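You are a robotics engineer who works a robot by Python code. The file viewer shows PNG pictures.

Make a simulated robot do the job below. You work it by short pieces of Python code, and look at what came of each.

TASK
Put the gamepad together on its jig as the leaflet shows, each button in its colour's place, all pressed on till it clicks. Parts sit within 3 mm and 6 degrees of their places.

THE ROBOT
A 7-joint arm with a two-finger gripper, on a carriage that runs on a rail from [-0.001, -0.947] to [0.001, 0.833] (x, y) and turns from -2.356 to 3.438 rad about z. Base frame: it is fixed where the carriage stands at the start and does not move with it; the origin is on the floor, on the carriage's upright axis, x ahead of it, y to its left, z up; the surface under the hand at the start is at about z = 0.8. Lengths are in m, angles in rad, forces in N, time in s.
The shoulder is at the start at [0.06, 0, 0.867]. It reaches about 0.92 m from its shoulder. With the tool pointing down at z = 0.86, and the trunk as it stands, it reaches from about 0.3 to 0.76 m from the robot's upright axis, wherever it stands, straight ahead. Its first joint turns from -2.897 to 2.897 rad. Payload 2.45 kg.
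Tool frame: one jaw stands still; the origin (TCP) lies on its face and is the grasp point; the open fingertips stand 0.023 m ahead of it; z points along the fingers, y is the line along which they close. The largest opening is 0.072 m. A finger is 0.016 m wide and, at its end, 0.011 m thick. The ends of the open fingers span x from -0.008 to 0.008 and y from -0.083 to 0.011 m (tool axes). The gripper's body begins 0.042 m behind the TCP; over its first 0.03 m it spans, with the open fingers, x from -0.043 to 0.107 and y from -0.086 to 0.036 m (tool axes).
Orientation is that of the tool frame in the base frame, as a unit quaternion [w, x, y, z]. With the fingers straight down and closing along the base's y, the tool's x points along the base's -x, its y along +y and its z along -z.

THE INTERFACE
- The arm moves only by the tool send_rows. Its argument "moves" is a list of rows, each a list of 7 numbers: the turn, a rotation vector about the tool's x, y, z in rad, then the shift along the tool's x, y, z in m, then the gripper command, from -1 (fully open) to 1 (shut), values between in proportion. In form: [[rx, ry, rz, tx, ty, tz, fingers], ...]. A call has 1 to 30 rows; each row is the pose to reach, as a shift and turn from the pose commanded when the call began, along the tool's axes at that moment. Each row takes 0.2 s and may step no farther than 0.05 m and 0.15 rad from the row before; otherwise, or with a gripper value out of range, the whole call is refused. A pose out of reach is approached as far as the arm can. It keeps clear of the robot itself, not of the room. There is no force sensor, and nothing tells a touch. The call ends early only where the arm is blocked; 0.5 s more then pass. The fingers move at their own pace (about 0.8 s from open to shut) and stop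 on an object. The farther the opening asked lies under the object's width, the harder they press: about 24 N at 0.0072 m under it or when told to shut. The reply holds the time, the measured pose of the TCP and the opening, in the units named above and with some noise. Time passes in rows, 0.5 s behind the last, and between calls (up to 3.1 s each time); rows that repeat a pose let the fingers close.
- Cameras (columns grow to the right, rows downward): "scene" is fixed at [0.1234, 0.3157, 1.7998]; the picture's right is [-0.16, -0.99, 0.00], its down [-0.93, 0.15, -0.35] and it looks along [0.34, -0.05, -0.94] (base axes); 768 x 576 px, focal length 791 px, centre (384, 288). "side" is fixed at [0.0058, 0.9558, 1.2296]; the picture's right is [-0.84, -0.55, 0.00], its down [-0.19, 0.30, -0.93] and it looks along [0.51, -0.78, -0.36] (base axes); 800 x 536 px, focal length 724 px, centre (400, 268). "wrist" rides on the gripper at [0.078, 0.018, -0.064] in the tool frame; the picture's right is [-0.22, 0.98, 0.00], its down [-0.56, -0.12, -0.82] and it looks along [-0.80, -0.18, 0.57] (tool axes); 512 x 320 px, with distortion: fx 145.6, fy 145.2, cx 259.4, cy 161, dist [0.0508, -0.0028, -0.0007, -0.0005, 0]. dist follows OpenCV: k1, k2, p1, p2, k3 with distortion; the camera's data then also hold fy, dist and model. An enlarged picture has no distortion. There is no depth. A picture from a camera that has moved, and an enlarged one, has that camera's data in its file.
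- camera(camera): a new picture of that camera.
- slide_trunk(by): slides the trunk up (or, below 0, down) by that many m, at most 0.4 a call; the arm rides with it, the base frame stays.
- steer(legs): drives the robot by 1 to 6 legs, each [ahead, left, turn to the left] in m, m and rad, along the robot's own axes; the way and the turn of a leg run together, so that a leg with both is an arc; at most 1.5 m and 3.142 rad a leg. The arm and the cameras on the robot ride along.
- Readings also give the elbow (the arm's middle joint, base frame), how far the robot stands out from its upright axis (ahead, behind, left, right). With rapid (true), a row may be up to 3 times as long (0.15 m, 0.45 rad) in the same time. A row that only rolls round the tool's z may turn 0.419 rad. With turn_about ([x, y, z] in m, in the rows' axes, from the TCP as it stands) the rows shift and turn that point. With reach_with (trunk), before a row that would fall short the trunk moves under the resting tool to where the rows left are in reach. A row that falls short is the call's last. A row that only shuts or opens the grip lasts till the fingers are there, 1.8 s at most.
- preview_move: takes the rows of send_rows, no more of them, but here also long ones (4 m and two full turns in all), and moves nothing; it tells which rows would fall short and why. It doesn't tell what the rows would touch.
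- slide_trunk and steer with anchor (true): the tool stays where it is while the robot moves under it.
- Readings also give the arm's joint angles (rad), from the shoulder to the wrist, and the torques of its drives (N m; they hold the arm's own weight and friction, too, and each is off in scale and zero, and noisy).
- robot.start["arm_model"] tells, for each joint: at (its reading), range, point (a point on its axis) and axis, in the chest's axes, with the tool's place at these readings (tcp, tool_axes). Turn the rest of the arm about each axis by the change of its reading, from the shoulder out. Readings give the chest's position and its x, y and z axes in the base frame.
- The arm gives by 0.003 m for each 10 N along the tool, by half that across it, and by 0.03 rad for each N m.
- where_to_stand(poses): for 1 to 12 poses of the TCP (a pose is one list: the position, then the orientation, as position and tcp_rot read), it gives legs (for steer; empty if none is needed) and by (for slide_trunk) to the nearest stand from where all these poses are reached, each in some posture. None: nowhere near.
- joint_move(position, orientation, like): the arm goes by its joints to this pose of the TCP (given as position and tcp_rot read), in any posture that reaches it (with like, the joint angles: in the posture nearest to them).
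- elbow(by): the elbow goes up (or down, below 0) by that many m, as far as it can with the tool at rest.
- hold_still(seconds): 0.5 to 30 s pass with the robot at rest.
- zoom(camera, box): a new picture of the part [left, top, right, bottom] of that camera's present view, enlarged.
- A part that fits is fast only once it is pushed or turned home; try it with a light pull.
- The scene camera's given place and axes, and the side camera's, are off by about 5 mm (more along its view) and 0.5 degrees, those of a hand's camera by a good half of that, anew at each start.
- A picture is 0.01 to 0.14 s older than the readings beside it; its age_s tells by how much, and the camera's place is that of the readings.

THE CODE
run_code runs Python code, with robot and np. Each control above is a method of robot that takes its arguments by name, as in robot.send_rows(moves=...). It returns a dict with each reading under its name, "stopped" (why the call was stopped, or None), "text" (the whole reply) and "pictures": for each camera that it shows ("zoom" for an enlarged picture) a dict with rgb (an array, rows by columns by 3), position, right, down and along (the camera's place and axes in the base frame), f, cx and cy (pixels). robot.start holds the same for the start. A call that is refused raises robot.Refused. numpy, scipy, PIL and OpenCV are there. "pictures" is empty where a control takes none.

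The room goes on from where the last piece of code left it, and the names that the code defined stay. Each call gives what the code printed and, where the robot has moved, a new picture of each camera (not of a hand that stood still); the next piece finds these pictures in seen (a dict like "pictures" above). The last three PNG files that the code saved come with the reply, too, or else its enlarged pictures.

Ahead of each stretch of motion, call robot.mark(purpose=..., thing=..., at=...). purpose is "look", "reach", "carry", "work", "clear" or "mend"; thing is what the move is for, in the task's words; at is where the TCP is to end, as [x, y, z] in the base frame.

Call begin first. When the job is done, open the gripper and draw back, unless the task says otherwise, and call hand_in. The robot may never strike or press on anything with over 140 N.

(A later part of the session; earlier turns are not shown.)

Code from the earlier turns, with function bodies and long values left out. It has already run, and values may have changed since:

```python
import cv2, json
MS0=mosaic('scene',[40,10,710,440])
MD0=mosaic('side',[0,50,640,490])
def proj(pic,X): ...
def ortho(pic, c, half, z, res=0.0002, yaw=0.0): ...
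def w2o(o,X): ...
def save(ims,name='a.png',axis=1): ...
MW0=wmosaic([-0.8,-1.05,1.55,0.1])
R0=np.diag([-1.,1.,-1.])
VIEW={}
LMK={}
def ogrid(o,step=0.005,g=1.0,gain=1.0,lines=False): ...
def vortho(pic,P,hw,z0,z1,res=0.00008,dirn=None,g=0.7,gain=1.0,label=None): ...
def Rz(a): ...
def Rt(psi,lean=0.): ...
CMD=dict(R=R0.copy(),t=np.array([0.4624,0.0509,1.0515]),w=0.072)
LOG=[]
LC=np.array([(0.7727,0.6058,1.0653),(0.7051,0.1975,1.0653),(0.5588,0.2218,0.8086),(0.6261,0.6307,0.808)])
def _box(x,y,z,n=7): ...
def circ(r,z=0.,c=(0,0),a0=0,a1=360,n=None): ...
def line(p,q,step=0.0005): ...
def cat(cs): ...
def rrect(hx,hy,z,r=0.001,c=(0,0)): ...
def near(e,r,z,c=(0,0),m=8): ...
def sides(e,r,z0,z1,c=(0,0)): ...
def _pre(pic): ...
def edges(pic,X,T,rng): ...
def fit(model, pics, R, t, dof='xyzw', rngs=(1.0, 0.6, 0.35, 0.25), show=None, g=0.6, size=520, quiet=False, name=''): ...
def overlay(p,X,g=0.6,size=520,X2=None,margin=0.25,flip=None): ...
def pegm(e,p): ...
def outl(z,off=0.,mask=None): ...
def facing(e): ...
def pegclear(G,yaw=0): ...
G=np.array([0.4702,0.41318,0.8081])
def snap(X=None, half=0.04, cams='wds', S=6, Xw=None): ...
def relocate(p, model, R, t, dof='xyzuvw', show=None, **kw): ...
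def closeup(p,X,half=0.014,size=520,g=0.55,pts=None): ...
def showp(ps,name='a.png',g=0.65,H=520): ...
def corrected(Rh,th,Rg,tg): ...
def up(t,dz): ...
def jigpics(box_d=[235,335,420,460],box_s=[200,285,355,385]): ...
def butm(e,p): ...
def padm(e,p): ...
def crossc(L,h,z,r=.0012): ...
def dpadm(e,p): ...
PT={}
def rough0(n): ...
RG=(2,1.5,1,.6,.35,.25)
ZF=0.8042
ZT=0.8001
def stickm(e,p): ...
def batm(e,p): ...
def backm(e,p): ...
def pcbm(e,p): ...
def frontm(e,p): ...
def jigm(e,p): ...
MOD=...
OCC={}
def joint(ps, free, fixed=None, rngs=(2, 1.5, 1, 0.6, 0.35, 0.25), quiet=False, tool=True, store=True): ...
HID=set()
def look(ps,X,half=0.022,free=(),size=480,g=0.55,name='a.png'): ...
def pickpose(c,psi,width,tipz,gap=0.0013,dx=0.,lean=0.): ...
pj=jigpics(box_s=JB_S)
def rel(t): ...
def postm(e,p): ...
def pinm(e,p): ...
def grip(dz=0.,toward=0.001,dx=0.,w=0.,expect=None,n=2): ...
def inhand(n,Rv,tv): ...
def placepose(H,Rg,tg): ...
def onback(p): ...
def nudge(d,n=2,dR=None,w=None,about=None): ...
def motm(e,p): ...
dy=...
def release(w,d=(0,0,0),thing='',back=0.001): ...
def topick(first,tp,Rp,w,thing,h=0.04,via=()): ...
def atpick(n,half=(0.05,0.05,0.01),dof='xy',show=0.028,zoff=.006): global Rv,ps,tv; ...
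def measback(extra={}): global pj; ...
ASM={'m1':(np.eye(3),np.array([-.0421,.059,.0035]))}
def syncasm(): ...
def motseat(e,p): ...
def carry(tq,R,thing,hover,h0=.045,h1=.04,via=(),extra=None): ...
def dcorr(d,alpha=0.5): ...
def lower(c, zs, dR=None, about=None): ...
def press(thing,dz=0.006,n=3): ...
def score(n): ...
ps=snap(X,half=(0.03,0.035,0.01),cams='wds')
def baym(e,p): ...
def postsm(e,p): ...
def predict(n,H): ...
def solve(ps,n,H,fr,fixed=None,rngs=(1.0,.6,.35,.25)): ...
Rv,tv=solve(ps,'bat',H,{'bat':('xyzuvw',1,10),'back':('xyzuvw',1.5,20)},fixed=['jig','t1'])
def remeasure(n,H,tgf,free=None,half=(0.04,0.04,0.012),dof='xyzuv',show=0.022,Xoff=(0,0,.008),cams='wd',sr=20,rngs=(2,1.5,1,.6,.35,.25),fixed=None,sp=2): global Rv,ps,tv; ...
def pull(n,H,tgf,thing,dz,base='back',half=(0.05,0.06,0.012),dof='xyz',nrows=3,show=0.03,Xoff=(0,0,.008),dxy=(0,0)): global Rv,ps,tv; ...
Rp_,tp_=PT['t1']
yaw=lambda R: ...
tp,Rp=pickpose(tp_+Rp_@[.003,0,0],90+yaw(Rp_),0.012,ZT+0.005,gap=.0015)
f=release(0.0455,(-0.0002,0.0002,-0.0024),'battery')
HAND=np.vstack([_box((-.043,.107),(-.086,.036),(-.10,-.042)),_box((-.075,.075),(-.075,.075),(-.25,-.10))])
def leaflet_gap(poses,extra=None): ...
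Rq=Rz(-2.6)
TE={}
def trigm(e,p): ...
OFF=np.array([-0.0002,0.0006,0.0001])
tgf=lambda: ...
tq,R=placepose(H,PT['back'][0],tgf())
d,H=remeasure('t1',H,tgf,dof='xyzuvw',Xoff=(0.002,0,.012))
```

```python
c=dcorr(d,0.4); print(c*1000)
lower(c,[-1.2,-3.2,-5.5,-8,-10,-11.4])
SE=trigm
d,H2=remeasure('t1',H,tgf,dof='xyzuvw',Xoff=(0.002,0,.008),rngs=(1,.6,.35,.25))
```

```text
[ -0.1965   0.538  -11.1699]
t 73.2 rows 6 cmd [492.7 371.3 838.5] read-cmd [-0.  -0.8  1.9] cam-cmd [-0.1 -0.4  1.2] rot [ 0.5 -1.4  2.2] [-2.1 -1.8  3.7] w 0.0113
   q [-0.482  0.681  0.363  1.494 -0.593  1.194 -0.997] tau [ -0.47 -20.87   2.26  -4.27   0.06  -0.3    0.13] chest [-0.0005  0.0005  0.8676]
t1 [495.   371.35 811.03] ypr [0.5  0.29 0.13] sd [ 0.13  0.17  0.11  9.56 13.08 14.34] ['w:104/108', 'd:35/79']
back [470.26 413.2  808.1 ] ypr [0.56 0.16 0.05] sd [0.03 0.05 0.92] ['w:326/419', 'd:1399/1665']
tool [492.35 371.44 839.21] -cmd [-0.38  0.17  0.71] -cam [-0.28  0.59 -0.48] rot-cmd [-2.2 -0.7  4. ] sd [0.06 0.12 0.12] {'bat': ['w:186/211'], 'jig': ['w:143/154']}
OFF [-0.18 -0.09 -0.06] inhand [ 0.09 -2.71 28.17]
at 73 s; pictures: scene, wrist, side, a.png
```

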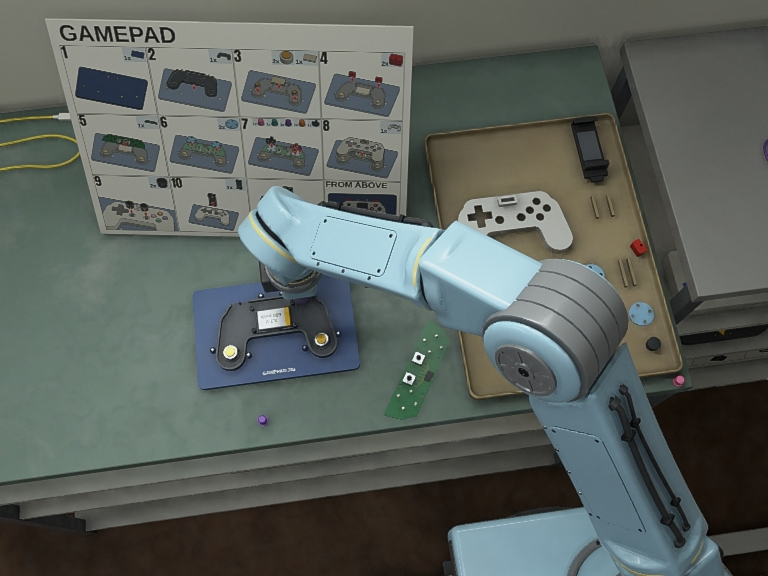

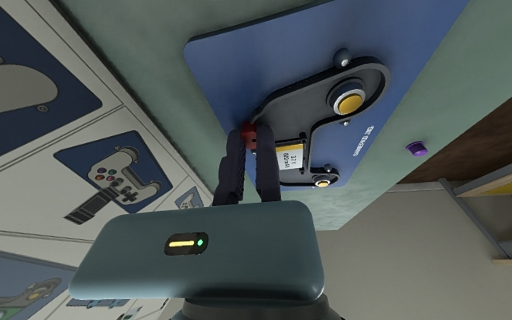

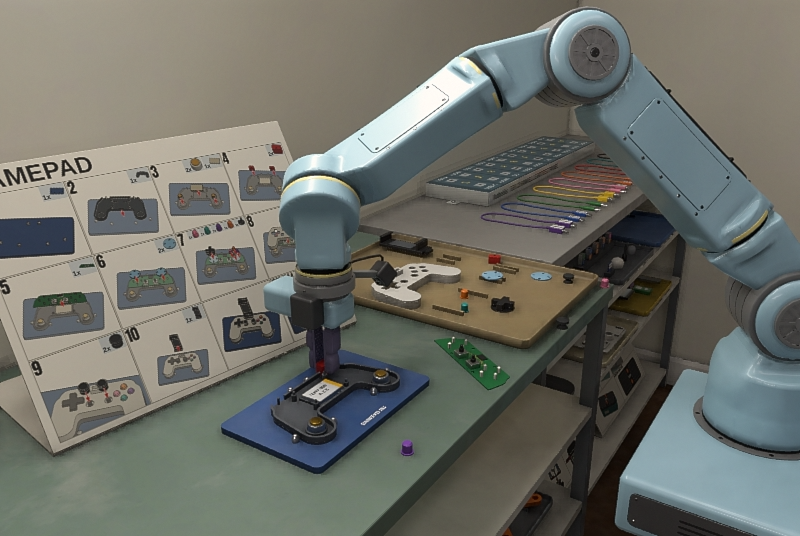

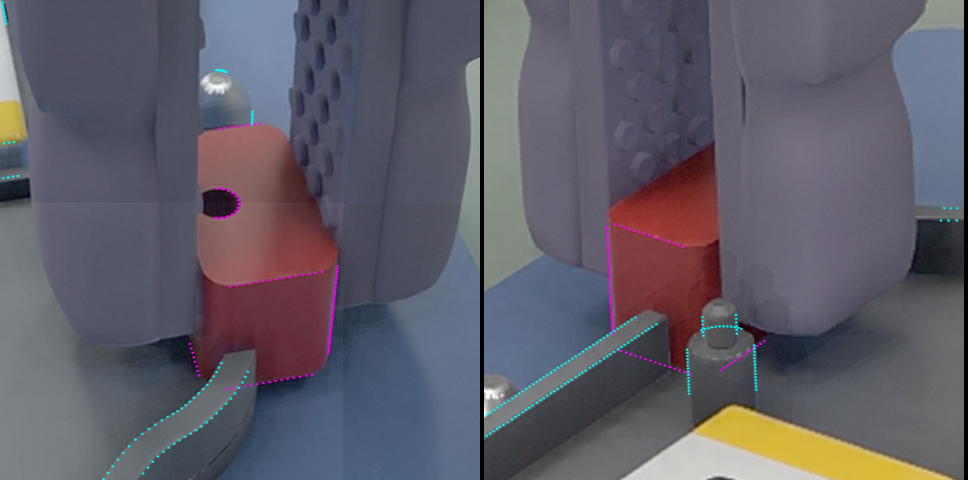

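```python
press('trigger',0.007)
d,H2=remeasure('t1',H2,tgf,dof='xyzuvw',Xoff=(0.002,0,.008),rngs=(1,.6,.35,.25))
pull('t1',H2,tgf,'trigger',0.0097,dof='xyzuvw')
```

```text
t 73.9 rows 3 cmd [492.7 371.3 831.5] read-cmd [-0.1 -0.8  8.8] cam-cmd [ 0.  -0.4  7.4] rot [ 0.5 -7.1  2.2] [-0.5 -6.4  2.4] w 0.0113
   q [-0.483  0.681  0.363  1.497 -0.593  1.185 -0.993] tau [ -0.84 -11.79   1.03  -1.34   0.04  -0.43   0.13] chest [ 0.0002 -0.0004  0.8674]
t1 [494.98 371.34 810.98] ypr [ 0.35 -0.04  0.22] sd [ 0.13  0.17  0.11  9.48 12.93 14.12] ['w:103/108', 'd:38/79']
back [470.26 413.21 808.1 ] ypr [0.56 0.16 0.05] sd [0.03 0.05 0.92] ['w:326/449', 'd:1393/1667']
tool [492.18 371.33 839.17] -cmd [-0.54  0.06  7.67] -cam [-0.55  0.5   0.27] rot-cmd [-0.2 -5.3  3.1] sd [0.06 0.12 0.12] {'bat': ['w:188/210'], 'jig': ['w:144/157']}
OFF [-0.2  -0.11 -0.11] inhand [ 0.04 -2.74 28.19]
t 75.0 rows 3 cmd [492.7 371.3 841.2] read-cmd [ 0.3 -1.3  0.2] cam-cmd [-0.2 -1.   0. ] rot [-3.7 -2.9  2.2] [-4.1 -2.7  4.8] w 0.0113
   q [-0.483  0.679  0.363  1.491 -0.595  1.201 -1.   ] tau [ -0.59 -22.63   2.19  -5.1   -0.12  -0.06   0.09] chest [ 0.0001 -0.0008  0.8677]
t1 [495.1  371.11 813.59] ypr [ 0.45  0.31 -0.06] sd [0.1  0.14 0.14 7.62 8.67 8.7 ] ['w:102/108', 'd:51/79']
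back [470.38 413.4  809.88] ypr [ 0.6   0.18 -0.24] sd [0.05 0.05 0.05 0.73 0.91 0.77] ['w:1137/1615', 'd:1432/1879']
tool [492.5  371.25 841.78] -cmd [-0.22 -0.02  0.57] -cam [-0.    1.02  0.53] rot-cmd [-3.9  1.2  4.3] sd [0.06 0.03 0.11] {'jig': ['w:353/449']}
hand rose 2.61 part rose 2.61 part-seat before [-0.2  -0.11 -0.11] after [-0.22 -0.56  0.52]
at 75 s; pictures: scene, wrist, side, a.png
```

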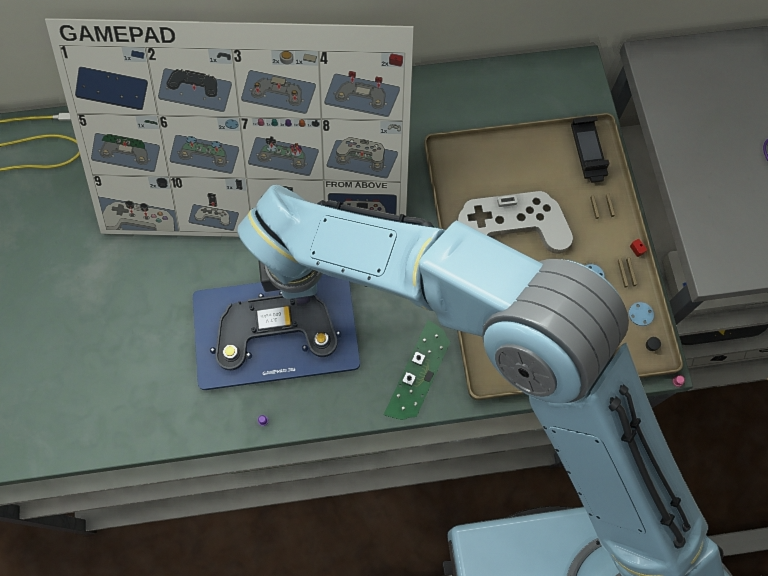

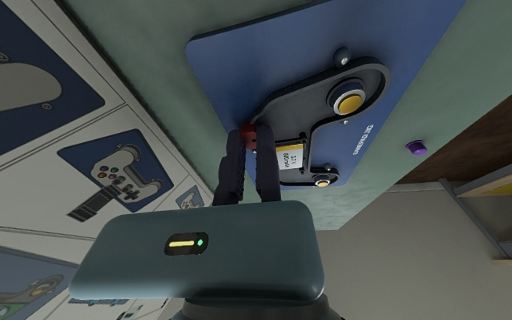

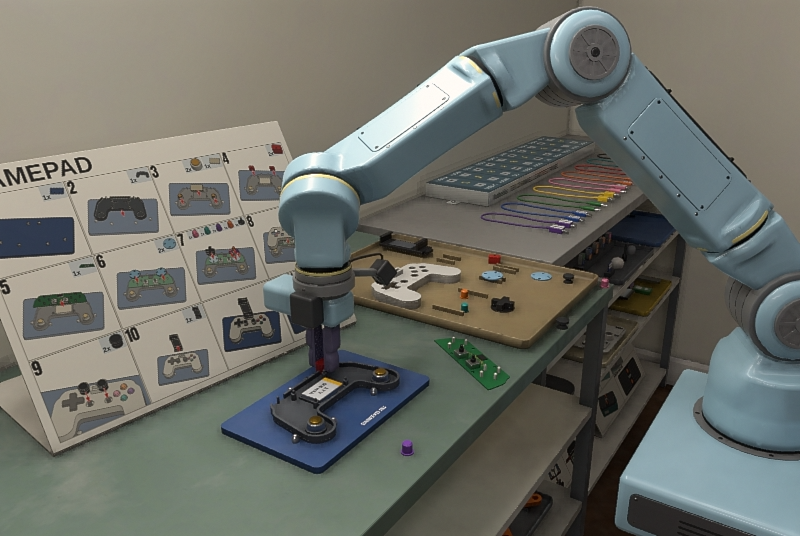

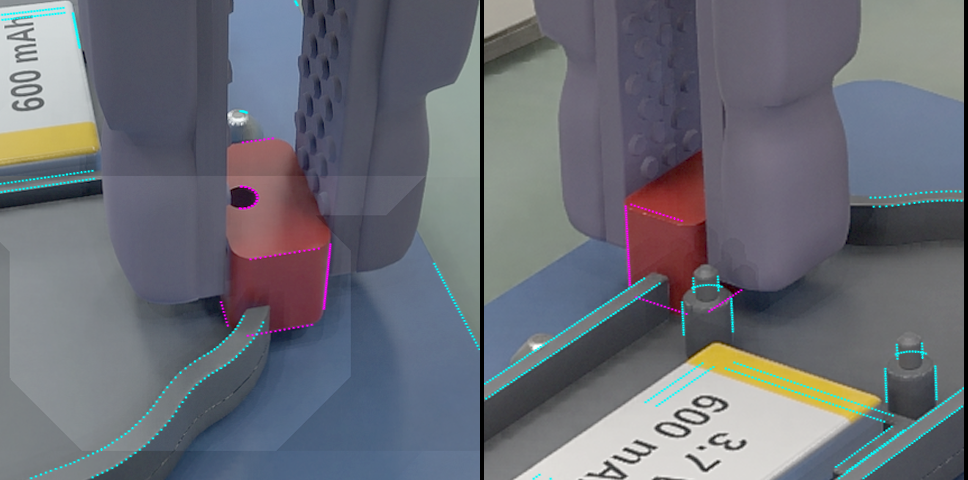

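```python
ASM['t1']=(np.eye(3),np.array([.0245,-.042,.0032]))
def foot(t,R,w,th=0.0115):
    cs=[]
    for y0,y1 in((0,th),(-w-th,-w)):
        P,_=rrect(.008,(y1-y0)/2,.023,0.0,(0,(y0+y1)/2)); cs.append(P@R.T+t)
    return np.vstack(cs)
def drawo(o,pts,g=.7):
    im=ogrid(o,g=g)
    for q in w2o(o,pts)-.5:
        if 0<=q[0]<im.shape[1]-1 and 0<=q[1]<im.shape[0]-1: cv2.circle(im,(int(q[0]*16),int(q[1]*16)),10,(255,0,255),-1,cv2.LINE_AA,4)
    return im
PT['t2']=fit(trigm,[MS0,MD0,MW0],*PT['t2'],'xyzw',name='t2')
R2,t2=PT['t2']; c2=t2+R2@[.0026,0,0]
tp,Rp=pickpose(c2,yaw(R2),0.020,ZF+0.008,gap=.0013,dx=-0.005)
F_=foot(tp+OFF,Rp,.0245)
save([drawo(ortho(p,c2,0.035,z,0.00013),F_) for p,z in((MS0,.8155),(MD0,.8155),(MW0,.8155))])
```

```text
t2 t [502.74 -91.4  804.18] ypr [111.41   0.     0.  ] n [249, 241, 250] med 0.102 inl 0.64 sd [0.04 0.06 0.08 7.28]
at 75 s; pictures: a.png
```

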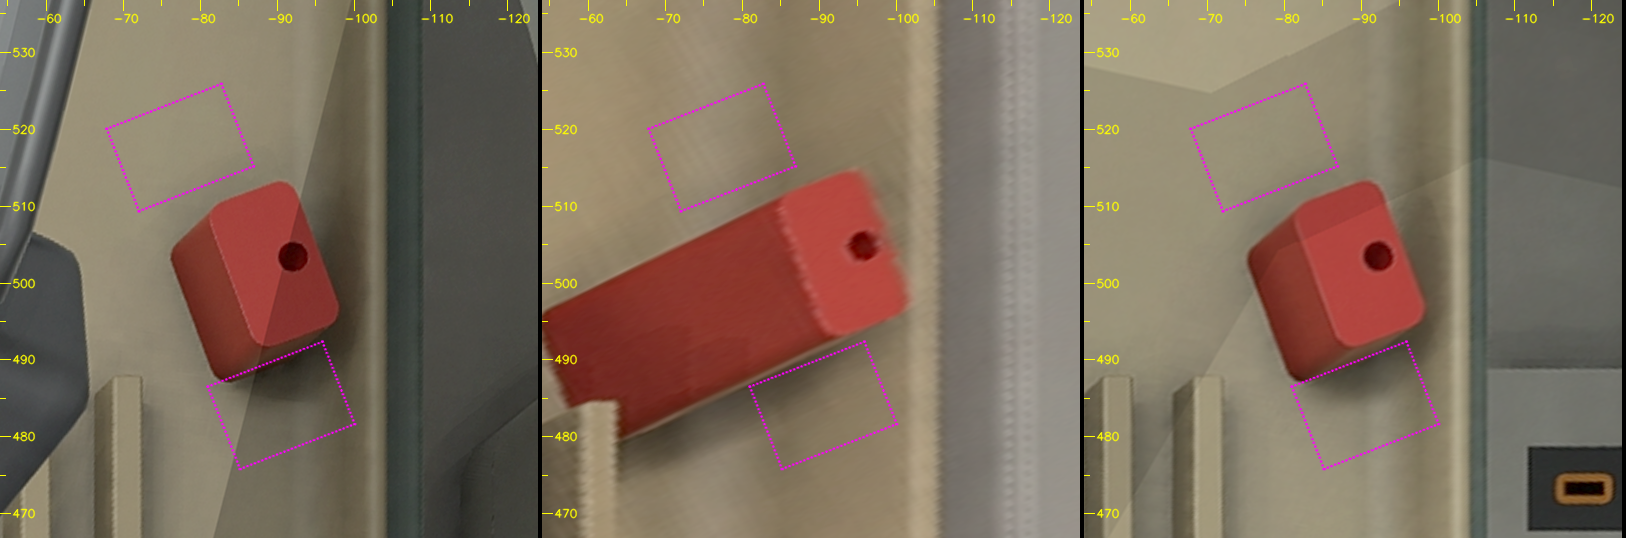

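```python
tp,Rp=pickpose(c2,110.8,0.020,ZF+0.008,gap=.0014,dx=-0.0052)
f=release(0.0160,(0,0,-0.0028),'trigger')
e=topick(f,tp,Rp,0.0248,'trigger',h=0.045,via=[((0.47,0.20,0.885),Rt(98),0.02)])
measback(); syncasm()
PT['t1']=fit(trigm,pj,*PT['t1'],'xyzw',name='t1'); print((PT['t1'][1]-onback((.0245,-.042,.0031)))*1000)
atpick('t2',dof='xyw')
```

```text
t 80.5 rows 22 cmd [489.5 -88.8 835.1] read-cmd [ 0.4 -0.2 -0.5] cam-cmd [ 0.6  1.6 -0.8] rot [2.8 0.5 2.4] [ 2.4 -0.3  3.2] w 0.024
   q [ 0.463  0.41   0.326  2.002 -0.414  0.883 -2.197] tau [ -0.17 -15.24   1.49  -4.36   0.09  -0.21   0.07] chest [ 0.0001 -0.0008  0.8678]
back t [470.69 413.08 808.1 ] ypr [0.56 0.16 0.05] n [1975, 2058] med 0.082 inl 0.78 sd [0.02 0.03 0.03 0.34 0.54 0.38]
t1 t [495.58 371.27 811.17] ypr [1.16 0.16 0.05] n [210, 198] med 0.059 inl 0.89 sd [0.06 0.05 0.06 9.46]
[-0.0265 -0.0476  0.0749]
t2 [503.14 -91.16 804.18] ypr [111.39   0.     0.  ] sd [0.1  0.14 8.29] ['w:145/215', 'd:144/209']
tool [489.71 -87.01 834.53] -cmd [ 0.22  1.76 -0.57] -cam [-0.33  0.19  0.24] rot-cmd [ 2.5 -0.2  2.8] sd [0.13 0.22 0.18] {'p2': ['w:235/276']}
inhand [  8.75 -11.02  30.34] tip above base 7.34
at 80 s; pictures: scene, wrist, side, a.png
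```

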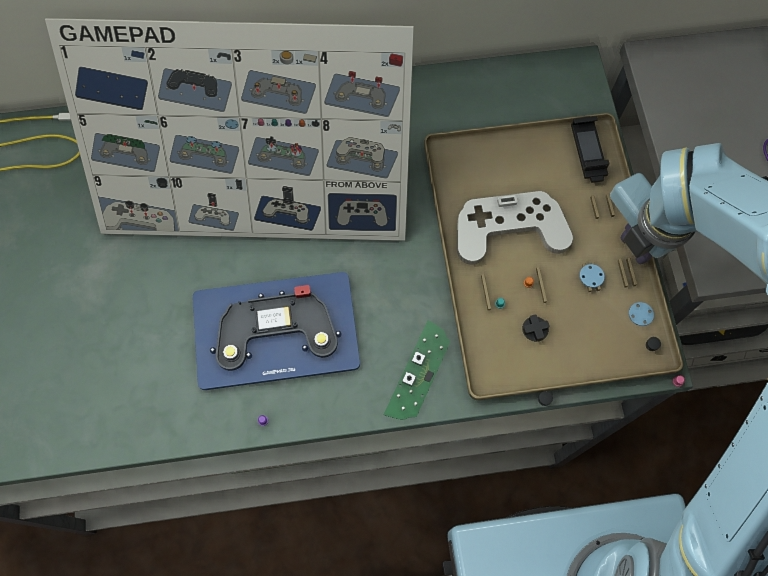

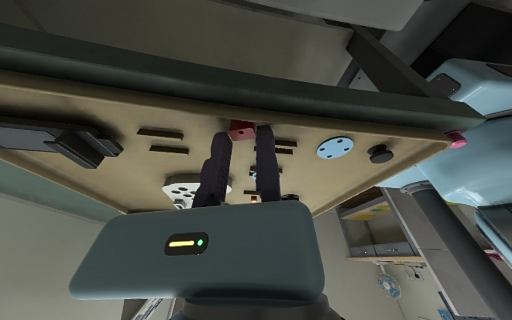

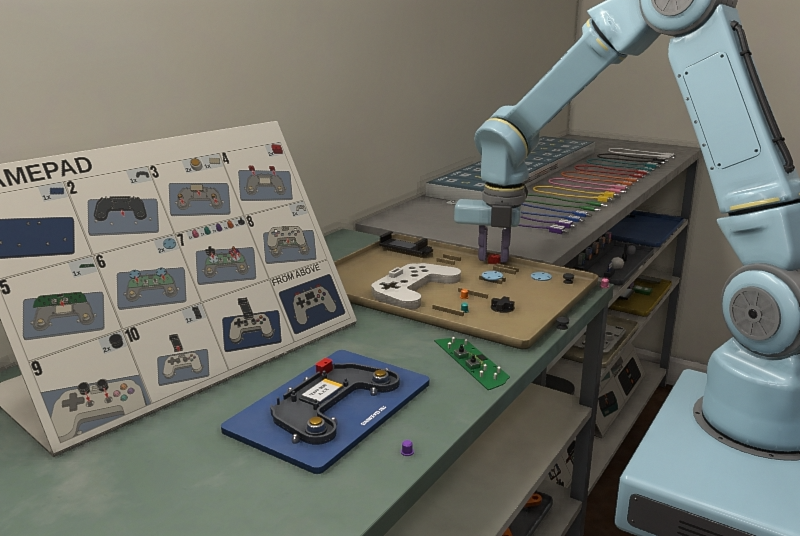

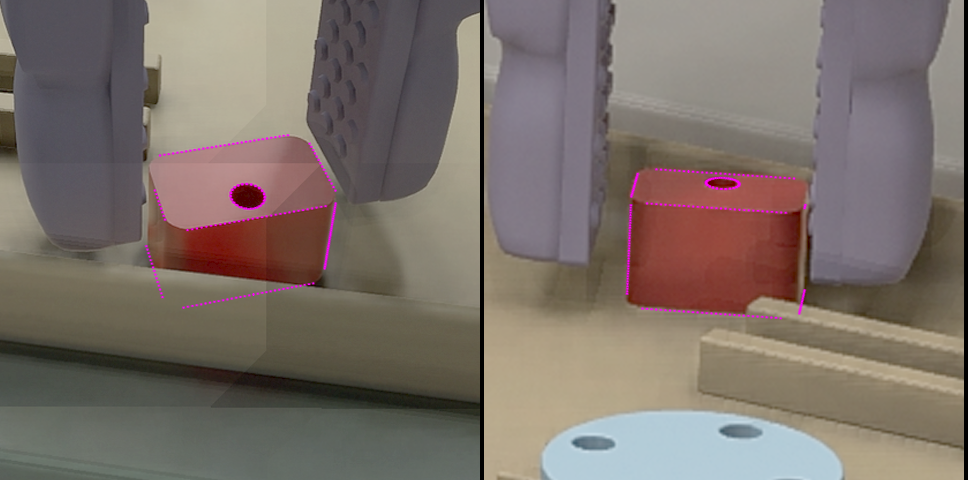

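```python
H=inhand('t2',Rv,tv)
grip(toward=0.0008,dx=0.0004,expect=0.020)
H=(R0.T,np.array([H[1][0]-.0003,-0.0094,H[1][2]]))
tgf=lambda:onback((.0245,.042,.0031))
tq,R=placepose(H,PT['back'][0],tgf())
carry(tq,R,'trigger',0.0102,h0=.045,h1=.04,via=[((0.46,0.22,0.885),Rt(45),None)])
d,H=remeasure('t2',H,tgf,dof='xyzuvw',Xoff=(0.002,0,.012))
```

```text
t 81.4 rows 3 cmd [490.4 -88.9 835.1] read-cmd [ 1.2  0.4 -0.4] cam-cmd [ 0.7  0.2 -1.7] rot [2.8 0.5 2.4] [ 4.2 -1.1  2.8] w 0.0187
   q [ 0.463  0.412  0.326  2.    -0.414  0.883 -2.197] tau [ -0.33 -16.28   1.48  -4.11   0.16  -0.12   0.09] chest [ 0.0001 -0.0008  0.8678]
t 86.9 rows 25 cmd [503.4 464.2 851.6] read-cmd [ 0.1 -0.2  0. ] cam-cmd [0.  0.6 0.1] rot [-0.8  1.1 -3.7] [-1.8  0.3 -1.2] w 0.0187
   q [-0.773  0.829  0.072  1.107 -0.468  1.433  0.424] tau [ -0.05 -24.92   0.3   -5.32  -0.1    0.15   0.05] chest [ 0.0001 -0.0008  0.8678]
t2 [494.96 454.8  821.53] ypr [ 0.56 -0.24 -0.11] sd [ 0.22  0.2   0.21 11.18  8.91 12.67] ['w:130/205', 'd:148/197']
back [470.65 413.07 808.1 ] ypr [0.49 0.16 0.05] sd [0.03 0.04 0.8 ] ['w:363/851', 'd:1285/1675']
tool [504.81 462.81 848.88] -cmd [ 1.37 -1.36 -2.71] -cam [ 1.37 -1.99 -2.79] rot-cmd [-2.4  0.  -0.7] sd [0.07 0.08 0.11] {'t1': ['w:25/91'], 'bat': ['w:91/179'], 'jig': ['w:212/278']}
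OFF [ 0.16 -0.48 10.37] inhand [ 9.85 -7.89 27.38]
at 87 s; pictures: scene, wrist, side, a.png
```

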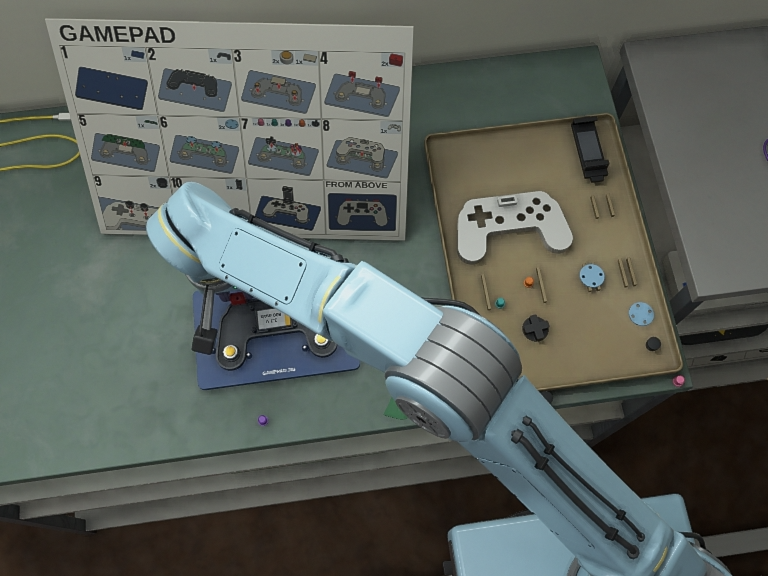

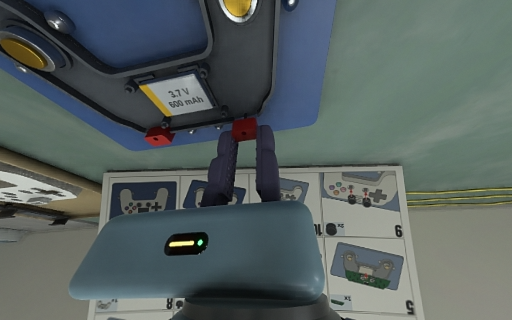

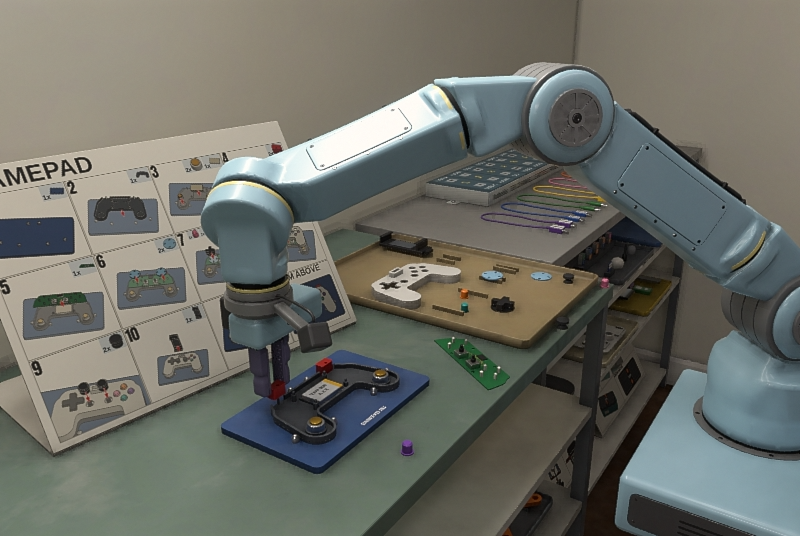

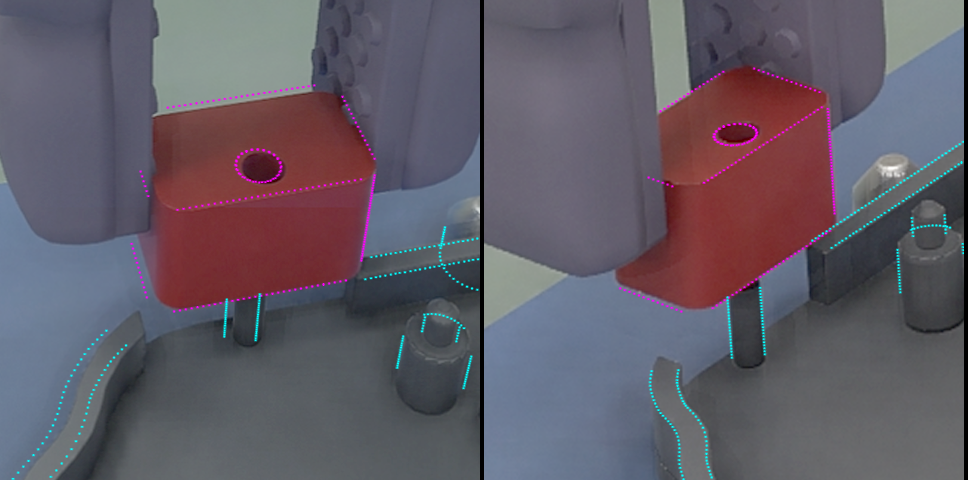

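```python
def wscore():
    st=joint.st; return sum(float(np.exp(-(((proj(p,P@st[m][0].T+st[m][1])-U)*N).sum(1)*mm/.15)**2).sum()) for p,m,P,U,N,mm,_ in joint.data)
def solve(ps,n,H,fr,fixed=None,rngs=(1.0,.6,.35,.25)):
    fr0={k:v for k,v in fr.items() if k!=n}
    fx=fixed if fixed is not None else [m for m in PT if m not in fr and m not in HID and np.linalg.norm(PT[m][1]-LOG[-1]['tc'])<0.2]
    v=VIEW[ps[0]['view']]; P0={k:PT[k] for k in fr0}; best=None
    tc=CMD['t']+OFF; tc=np.r_[tc[:2],tc[2] if abs(tc[2]-v['t0'][2])<.002 else v['t0'][2]]
    for t_,rg in((v['t0'],(1.5,1,.6,.35,.25)),((v['t0']+tc)/2,(.8,.6,.35,.25)),(tc,(.8,.6,.35,.25)),((v['t0']+tc)/2,(2,1.3,.8,.5,.25))):
        v['R'],v['t']=v['R0'].copy(),t_.copy(); PT.update(P0)
        joint(ps,fr0,fixed=fx,quiet=True,rngs=rg); s=wscore()
        if best is None or s>best[0]: best=(s,v['R'].copy(),v['t'].copy(),{k:PT[k] for k in fr0})
    v['R'],v['t']=best[1],best[2]; PT.update(best[3])
    if n is None: return joint(ps,fr,fixed=fx,rngs=(.5,.35,.25))
    best=None; R_,t_=v['R'].copy(),v['t'].copy()
    for rg in(rngs,(.7,.5,.35,.25),(1.3,1,.6,.35,.25)):
        PT[n]=(R_@H[0],t_+R_@H[1]); joint(ps,{n:fr[n]},fixed=[],tool=False,quiet=True,rngs=rg); s=wscore()
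        if best is None or s>best[0]: best=(s,PT[n])
    PT[n]=best[1]
    return joint(ps,fr,fixed=fx,rngs=(.5,.35,.25))
H=(R0.T,np.array([.0084,-0.0094,.0303])); PT['back']=(Rz(.56),np.array([.47069,.41308,.8081])); syncasm()
Rv,tv=solve(ps,'t2',H,{'t2':('xyzuvw',2,20),'back':('xyw',.5,5)})
d=PT['t2'][1]-tgf(); H=inhand('t2',Rv,tv); print(d*1000,H[1]*1000)
look(ps,tgf()+[0,0,.012],.022,['t2'])
```

```text
t2 [494.47 455.22 821.94] ypr [ 1.03 -0.17  0.4 ] sd [ 0.2   0.16  0.18  9.34  8.42 11.07] ['w:182/188', 'd:147/177']
back [470.66 412.96 808.1 ] ypr [0.38 0.   0.  ] sd [0.03 0.04 0.71] ['w:771/897', 'd:1237/1673']
tool [501.71 464.56 852.67] -cmd [-1.73  0.39  1.08] -cam [-1.73 -0.24  1.  ] rot-cmd [-1.   1.9 -2.6] sd [0.06 0.07 0.09] {'t1': ['w:42/104'], 'bat': ['w:186/190'], 'jig': ['w:180/285']}
[-0.4144  0.0898 10.7378] [ 7.1606 -9.2881 30.7652]
at 87 s; pictures: a.png
```

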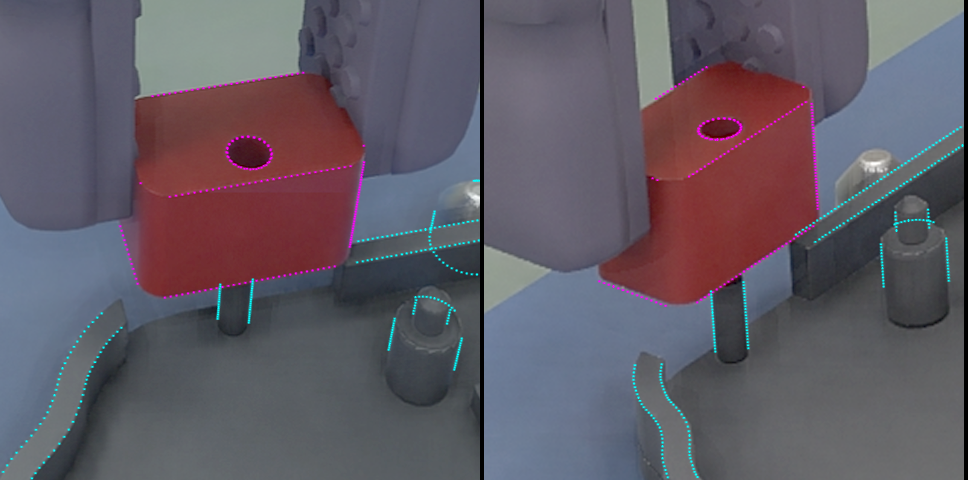

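```python
PT['back']=fit(backm,pj,np.eye(3),G,'xyzuvw',name='back',rngs=RG); syncasm()
PT['bat']=fit(batm,pj,*PT['bat'],'xyzuvw',name='bat'); ASM['bat']=(PT['back'][0].T@PT['bat'][0],PT['back'][0].T@(PT['bat'][1]-PT['back'][1]))
PT['t1']=fit(trigm,pj,*PT['t1'],'xyzw',name='t1'); ASM['t1']=(PT['back'][0].T@PT['t1'][0],PT['back'][0].T@(PT['t1'][1]-PT['back'][1]))
Rv,tv=solve(ps,'t2',H,{'t2':('xyzuvw',2,20),'back':('xyw',.1,1)})
d=PT['t2'][1]-tgf(); H=inhand('t2',Rv,tv); print(d*1000,H[1]*1000)
look(ps,tgf()+[0,0,.012],.04,['t2'])
```

```text
back t [470.69 413.08 808.1 ] ypr [0.56 0.16 0.05] n [1975, 2058] med 0.082 inl 0.78 sd [0.02 0.03 0.03 0.34 0.54 0.38]
bat t [467.31 412.45 811.23] ypr [ 0.54  0.17 -0.26] n [247, 252] med 0.037 inl 0.96 sd [0.05 0.04 0.05 2.52 2.87 2.56]
t1 t [495.58 371.27 811.17] ypr [1.16 0.16 0.05] n [210, 198] med 0.059 inl 0.89 sd [0.06 0.05 0.06 9.46]
t2 [494.33 455.39 822.06] ypr [ 1.19 -0.19  0.58] sd [ 0.2   0.17  0.18  9.52  8.33 11.09] ['w:183/189', 'd:144/177']
back [470.63 413.12 808.1 ] ypr [0.51 0.16 0.05] sd [0.03 0.04 0.58] ['w:767/898', 'd:1264/1675']
tool [501.69 464.66 852.67] -cmd [-1.75  0.48  1.08] -cam [-1.76 -0.15  1.  ] rot-cmd [-0.8  2.1 -2.3] sd [0.06 0.07 0.09] {'t1': ['w:44/103'], 'bat': ['w:178/189'], 'jig': ['w:188/284']}
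[-0.4345  0.0611 10.898 ] [ 7.277  -9.2133 30.639 ]
at 87 s; pictures: a.png
```

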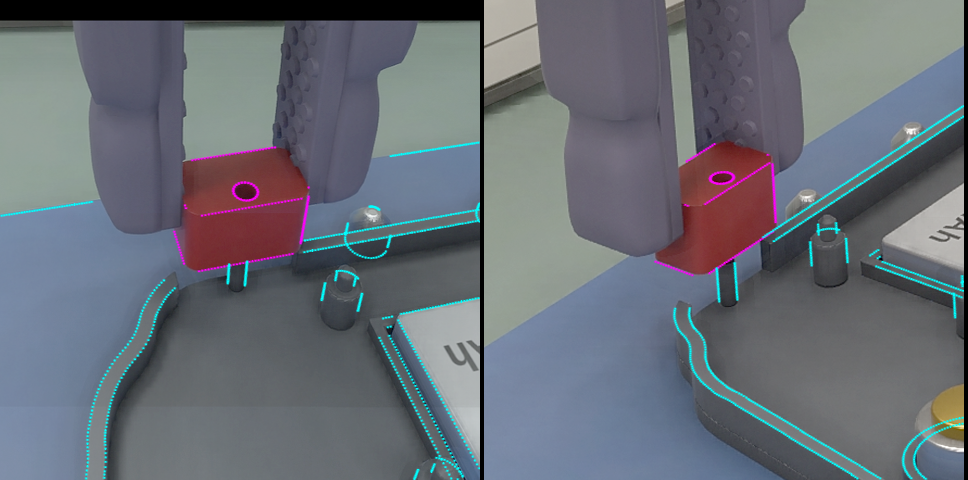

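```python
lower([0.0003,-0.00005],[-1.2,-3.2,-5.5,-8,-10,-11.0])
d,H2=remeasure('t2',H,tgf,dof='xyzuvw',Xoff=(0.002,0,.008),rngs=(1,.6,.35,.25))
```

```text
t 88.4 rows 6 cmd [503.7 464.1 840.6] read-cmd [-0.8  0.3  2. ] cam-cmd [0.2 0.1 1.1] rot [-0.8  1.1 -3.7] [-2.   1.8 -0.6] w 0.0187
   q [-0.771  0.841  0.073  1.115 -0.459  1.41   0.431] tau [  0.54 -24.2    0.18  -5.19  -0.4   -0.15   0.06] chest [-0.     -0.0009  0.8678]
t2 [495.31 455.35 812.19] ypr [ 0.96 -0.01  0.32] sd [ 0.18  0.15  0.17  8.84  7.84 10.63] ['w:185/190', 'd:154/179']
back [470.63 413.09 808.1 ] ypr [0.42 0.16 0.05] sd [0.03 0.04 0.74] ['w:638/816', 'd:1233/1637']
tool [503.08 464.61 842.38] -cmd [-0.66  0.48  1.79] -cam [-0.88  0.37  0.73] rot-cmd [-1.9  4.6 -0.3] sd [0.06 0.06 0.08] {'t1': ['w:38/95'], 'bat': ['w:176/178'], 'jig': ['w:246/303']}
OFF [0.48 0.09 1.03] inhand [ 7.63 -9.15 30.25]
at 88 s; pictures: scene, wrist, side, a.png
```

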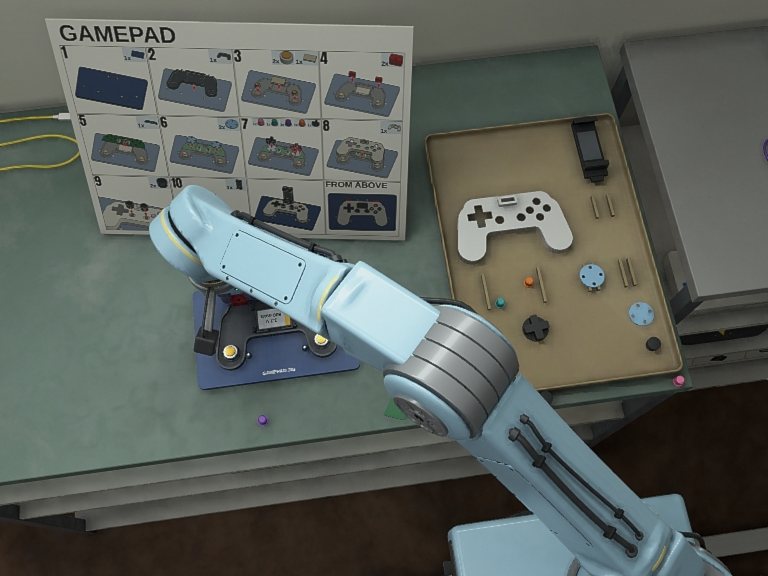

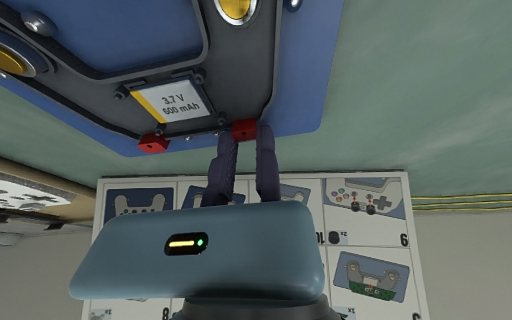

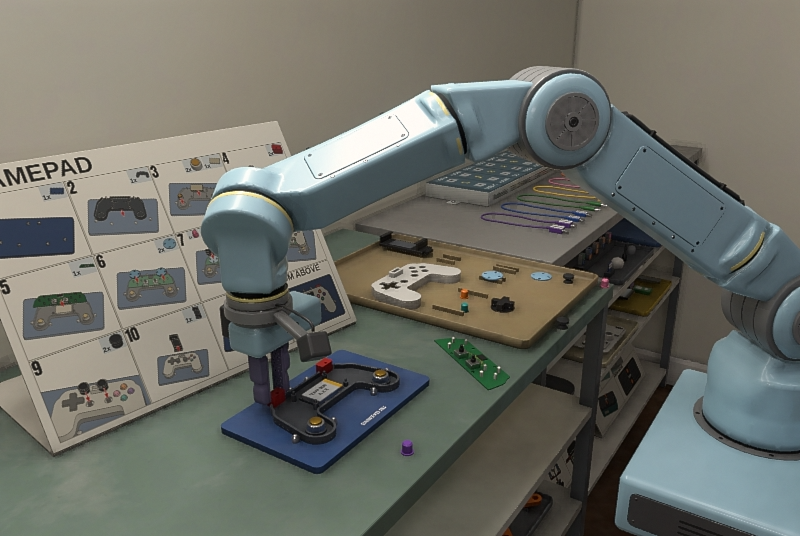

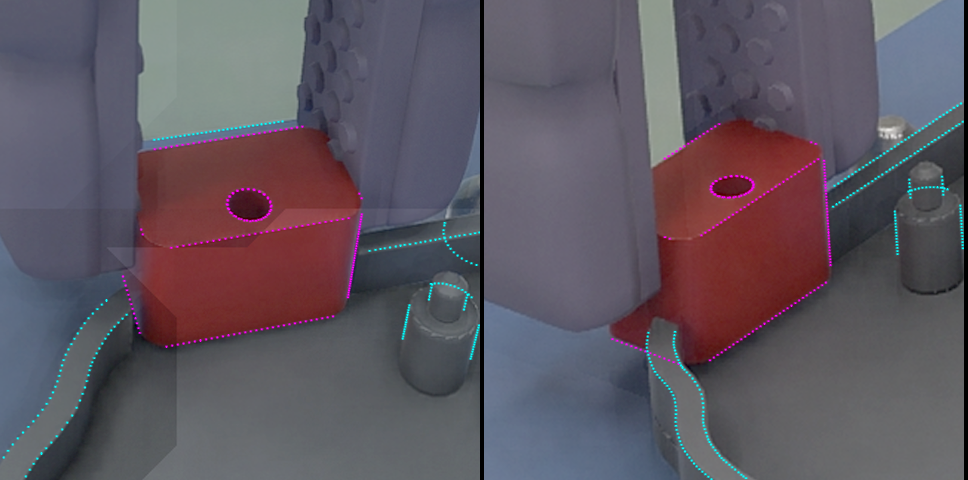

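```python
robot.mark(purpose='work',thing='trigger',at=list(up(CMD['t'],-.0065)))
nudge([-0.0003,0,-0.0065],n=3)
d,H2=remeasure('t2',H2,tgf,dof='xyzuvw',Xoff=(0.002,0,.008),rngs=(1,.6,.35,.25))
pull('t2',H2,tgf,'trigger',(tv[2]-CMD['t'][2])+0.0018,dof='xyzuvw')
```

```text
t 89.1 rows 3 cmd [503.4 464.1 834.1] read-cmd [ 0.4 -1.1  6.7] cam-cmd [-0.2 -0.6  7.1] rot [-2.8  1.1 -1.7] [-2.3  0.7 -4.2] w 0.0187
   q [-0.771  0.845  0.073  1.115 -0.457  1.405  0.435] tau [  0.25 -16.94  -0.5   -2.96  -0.49  -0.3   -0.01] chest [-0.0004 -0.0012  0.868 ]
t2 [495.15 455.26 811.21] ypr [ 0.78 -0.17  0.41] sd [ 0.18  0.15  0.17  8.92  7.92 10.66] ['w:183/189', 'd:162/179']
back [470.82 412.94 808.1 ] ypr [0.05 0.16 0.05] sd [0.04 0.04 0.74] ['w:638/796', 'd:1204/1614']
tool [503.02 464.4  841.23] -cmd [-0.42  0.28  7.14] -cam [-0.25  0.86  0.09] rot-cmd [-2.4  3.6 -3.5] sd [0.07 0.06 0.08] {'t1': ['w:24/89'], 'bat': ['w:127/172'], 'jig': ['w:243/296']}
OFF [-0.14  0.3   0.04] inhand [ 7.73 -9.05 30.09]
t 90.2 rows 3 cmd [503.4 464.1 843. ] read-cmd [ 1.  -1.9 -0.2] cam-cmd [ 0.7 -1.4 -0.4] rot [ 1.2  1.1 -5.7] [ 0.7  1.5 -6.1] w 0.0187
   q [-0.77   0.838  0.073  1.121 -0.456  1.405  0.435] tau [ -0.02 -27.05  -0.38  -5.53  -0.67  -0.13   0.02] chest [ 0.0001 -0.0007  0.8677]
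t2 [495.74 454.16 812.51] ypr [ 0.68 -0.1   0.59] sd [0.18 0.15 0.17 7.07 6.6  7.85] ['w:182/189', 'd:161/179']
back [471.05 412.06 809.03] ypr [-0.25  0.47  0.34] sd [0.06 0.06 0.05 0.9  1.15 0.65] ['w:1115/1564', 'd:1220/1860']
tool [503.59 463.22 842.59] -cmd [ 0.15 -0.91 -0.44] -cam [-0.6   0.54 -0.05] rot-cmd [ 0.3  4.5 -4.5] sd [0.05 0.05 0.05] {'jig': ['w:485/539']}
hand rose 1.36 part rose 1.3 part-seat before [-0.14  0.3   0.04] after [-0.02  0.23  0.33]
at 90 s; pictures: scene, wrist, side, a.png
```

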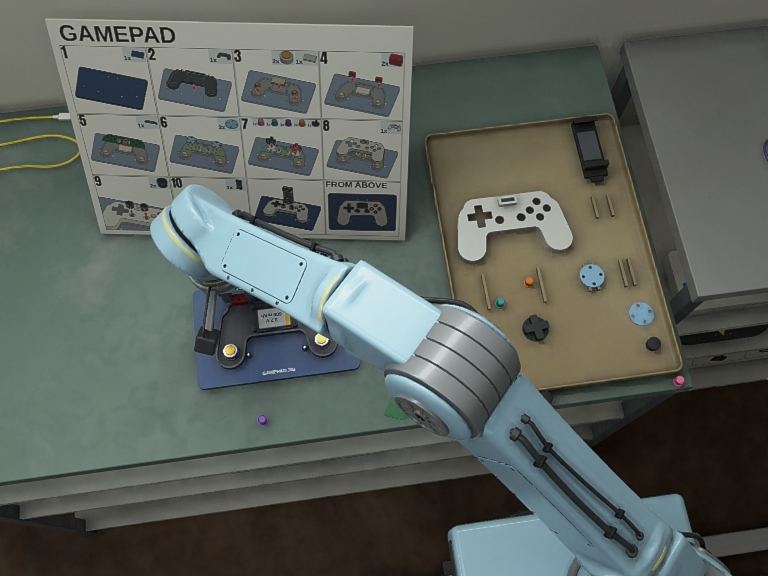

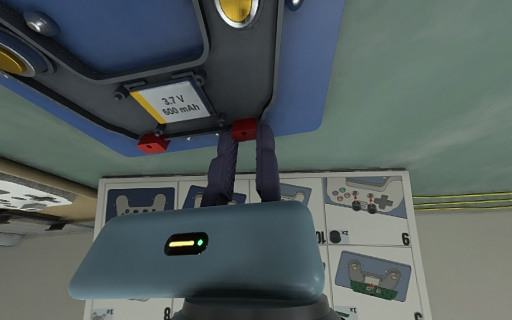

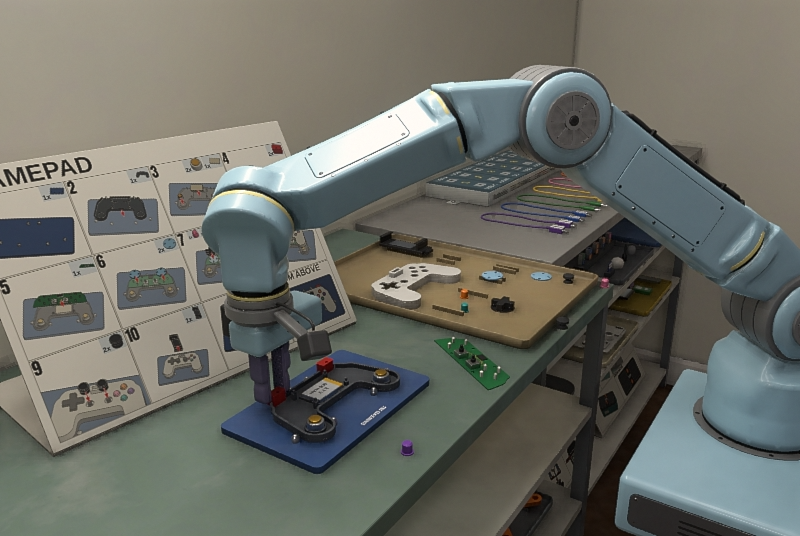

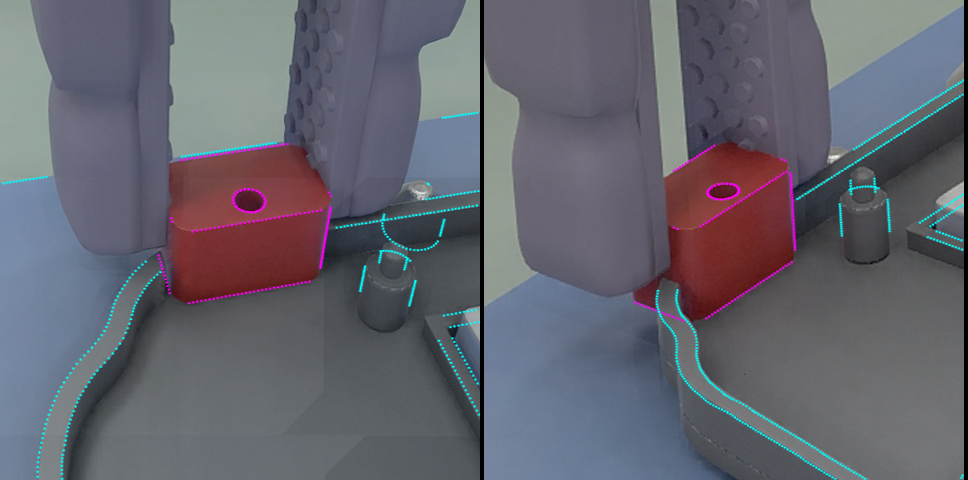

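```python
ASM['t2']=(np.eye(3),np.array([.0245,.042,.0032]))
Rq=Rz(np.degrees(np.arctan2(-dy[0],dy[1]))) if False else PT['pcb'][0]
bc=sum(LMK['b%d'%i] for i in(1,2,3,4))/4
tq=up(bc,-.0016)+Rq@[.0005,0,0]
def relq(t): return ((t-tq)@Rq*1000).round(2)
for s in(1,-1):
    for c in((.012,0),(-.012,0),(0,.012),(0,-.012)):
        R_,t_=fit(lambda e,p:cat([sides(e,.0018,.003,.008),near(e,.0018,.0016,m=20)]),[MS0,MD0],Rq,tq+Rq@[c[0],c[1]+s*.041,0],'xy',quiet=True); print(relq(t_)[:2],end=' ')
    R_,t_=fit(lambda e,p:cat([sides(e,.0032,.0085,.012),sides(e,.002,.0135,.016),near(e,.0032,.008,m=20)]),[MS0,MD0],Rq,tq+Rq@[-.009,s*.015,0],'xy',quiet=True); print('stem',relq(t_)[:2])
    R_,t_=fit(lambda e,p:rrect(.0067,.0067,.0081,.001),[MS0,MD0],Rq,tq+Rq@[-.009,s*.015,0],'xyz',quiet=True); print('box',relq(t_))
for x in(.0195,-.02):
    L_=line((0,-.05,.0016),(0,.05,.0016)); t0=tq+Rq@[x,0,0]; R_,t_=fit(lambda e,p:L_,[MS0],Rq,t0,'xy',quiet=True); print('edge',relq(t_))
save([ogrid(ortho(MS0,tq+Rq@[-.009,0,0],(0.014,0.034),tq[2]+.008,0.00007,yaw=np.radians(yaw(Rq)))),vortho(MD0,tq+Rq@[-.009,-.015,0],0.012,0.798,0.821,res=0.00006)])
```

```text
[12.04 41.14] [-11.95  41.06] [ 0.02 53.1 ] [-0.48 30.15] stem [-9.   14.98]
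box [-8.71 14.78  0.02]
[ 11.98 -40.91] [-12.   -40.95] [  0.03 -28.83] [ -0.04 -52.91] stem [ -9.   -14.98]
box [ -9.36 -15.35   0.64]
edge [19.43  0.    0.  ]
edge [-19.99  -0.     0.  ]
at 90 s; pictures: a.png
```

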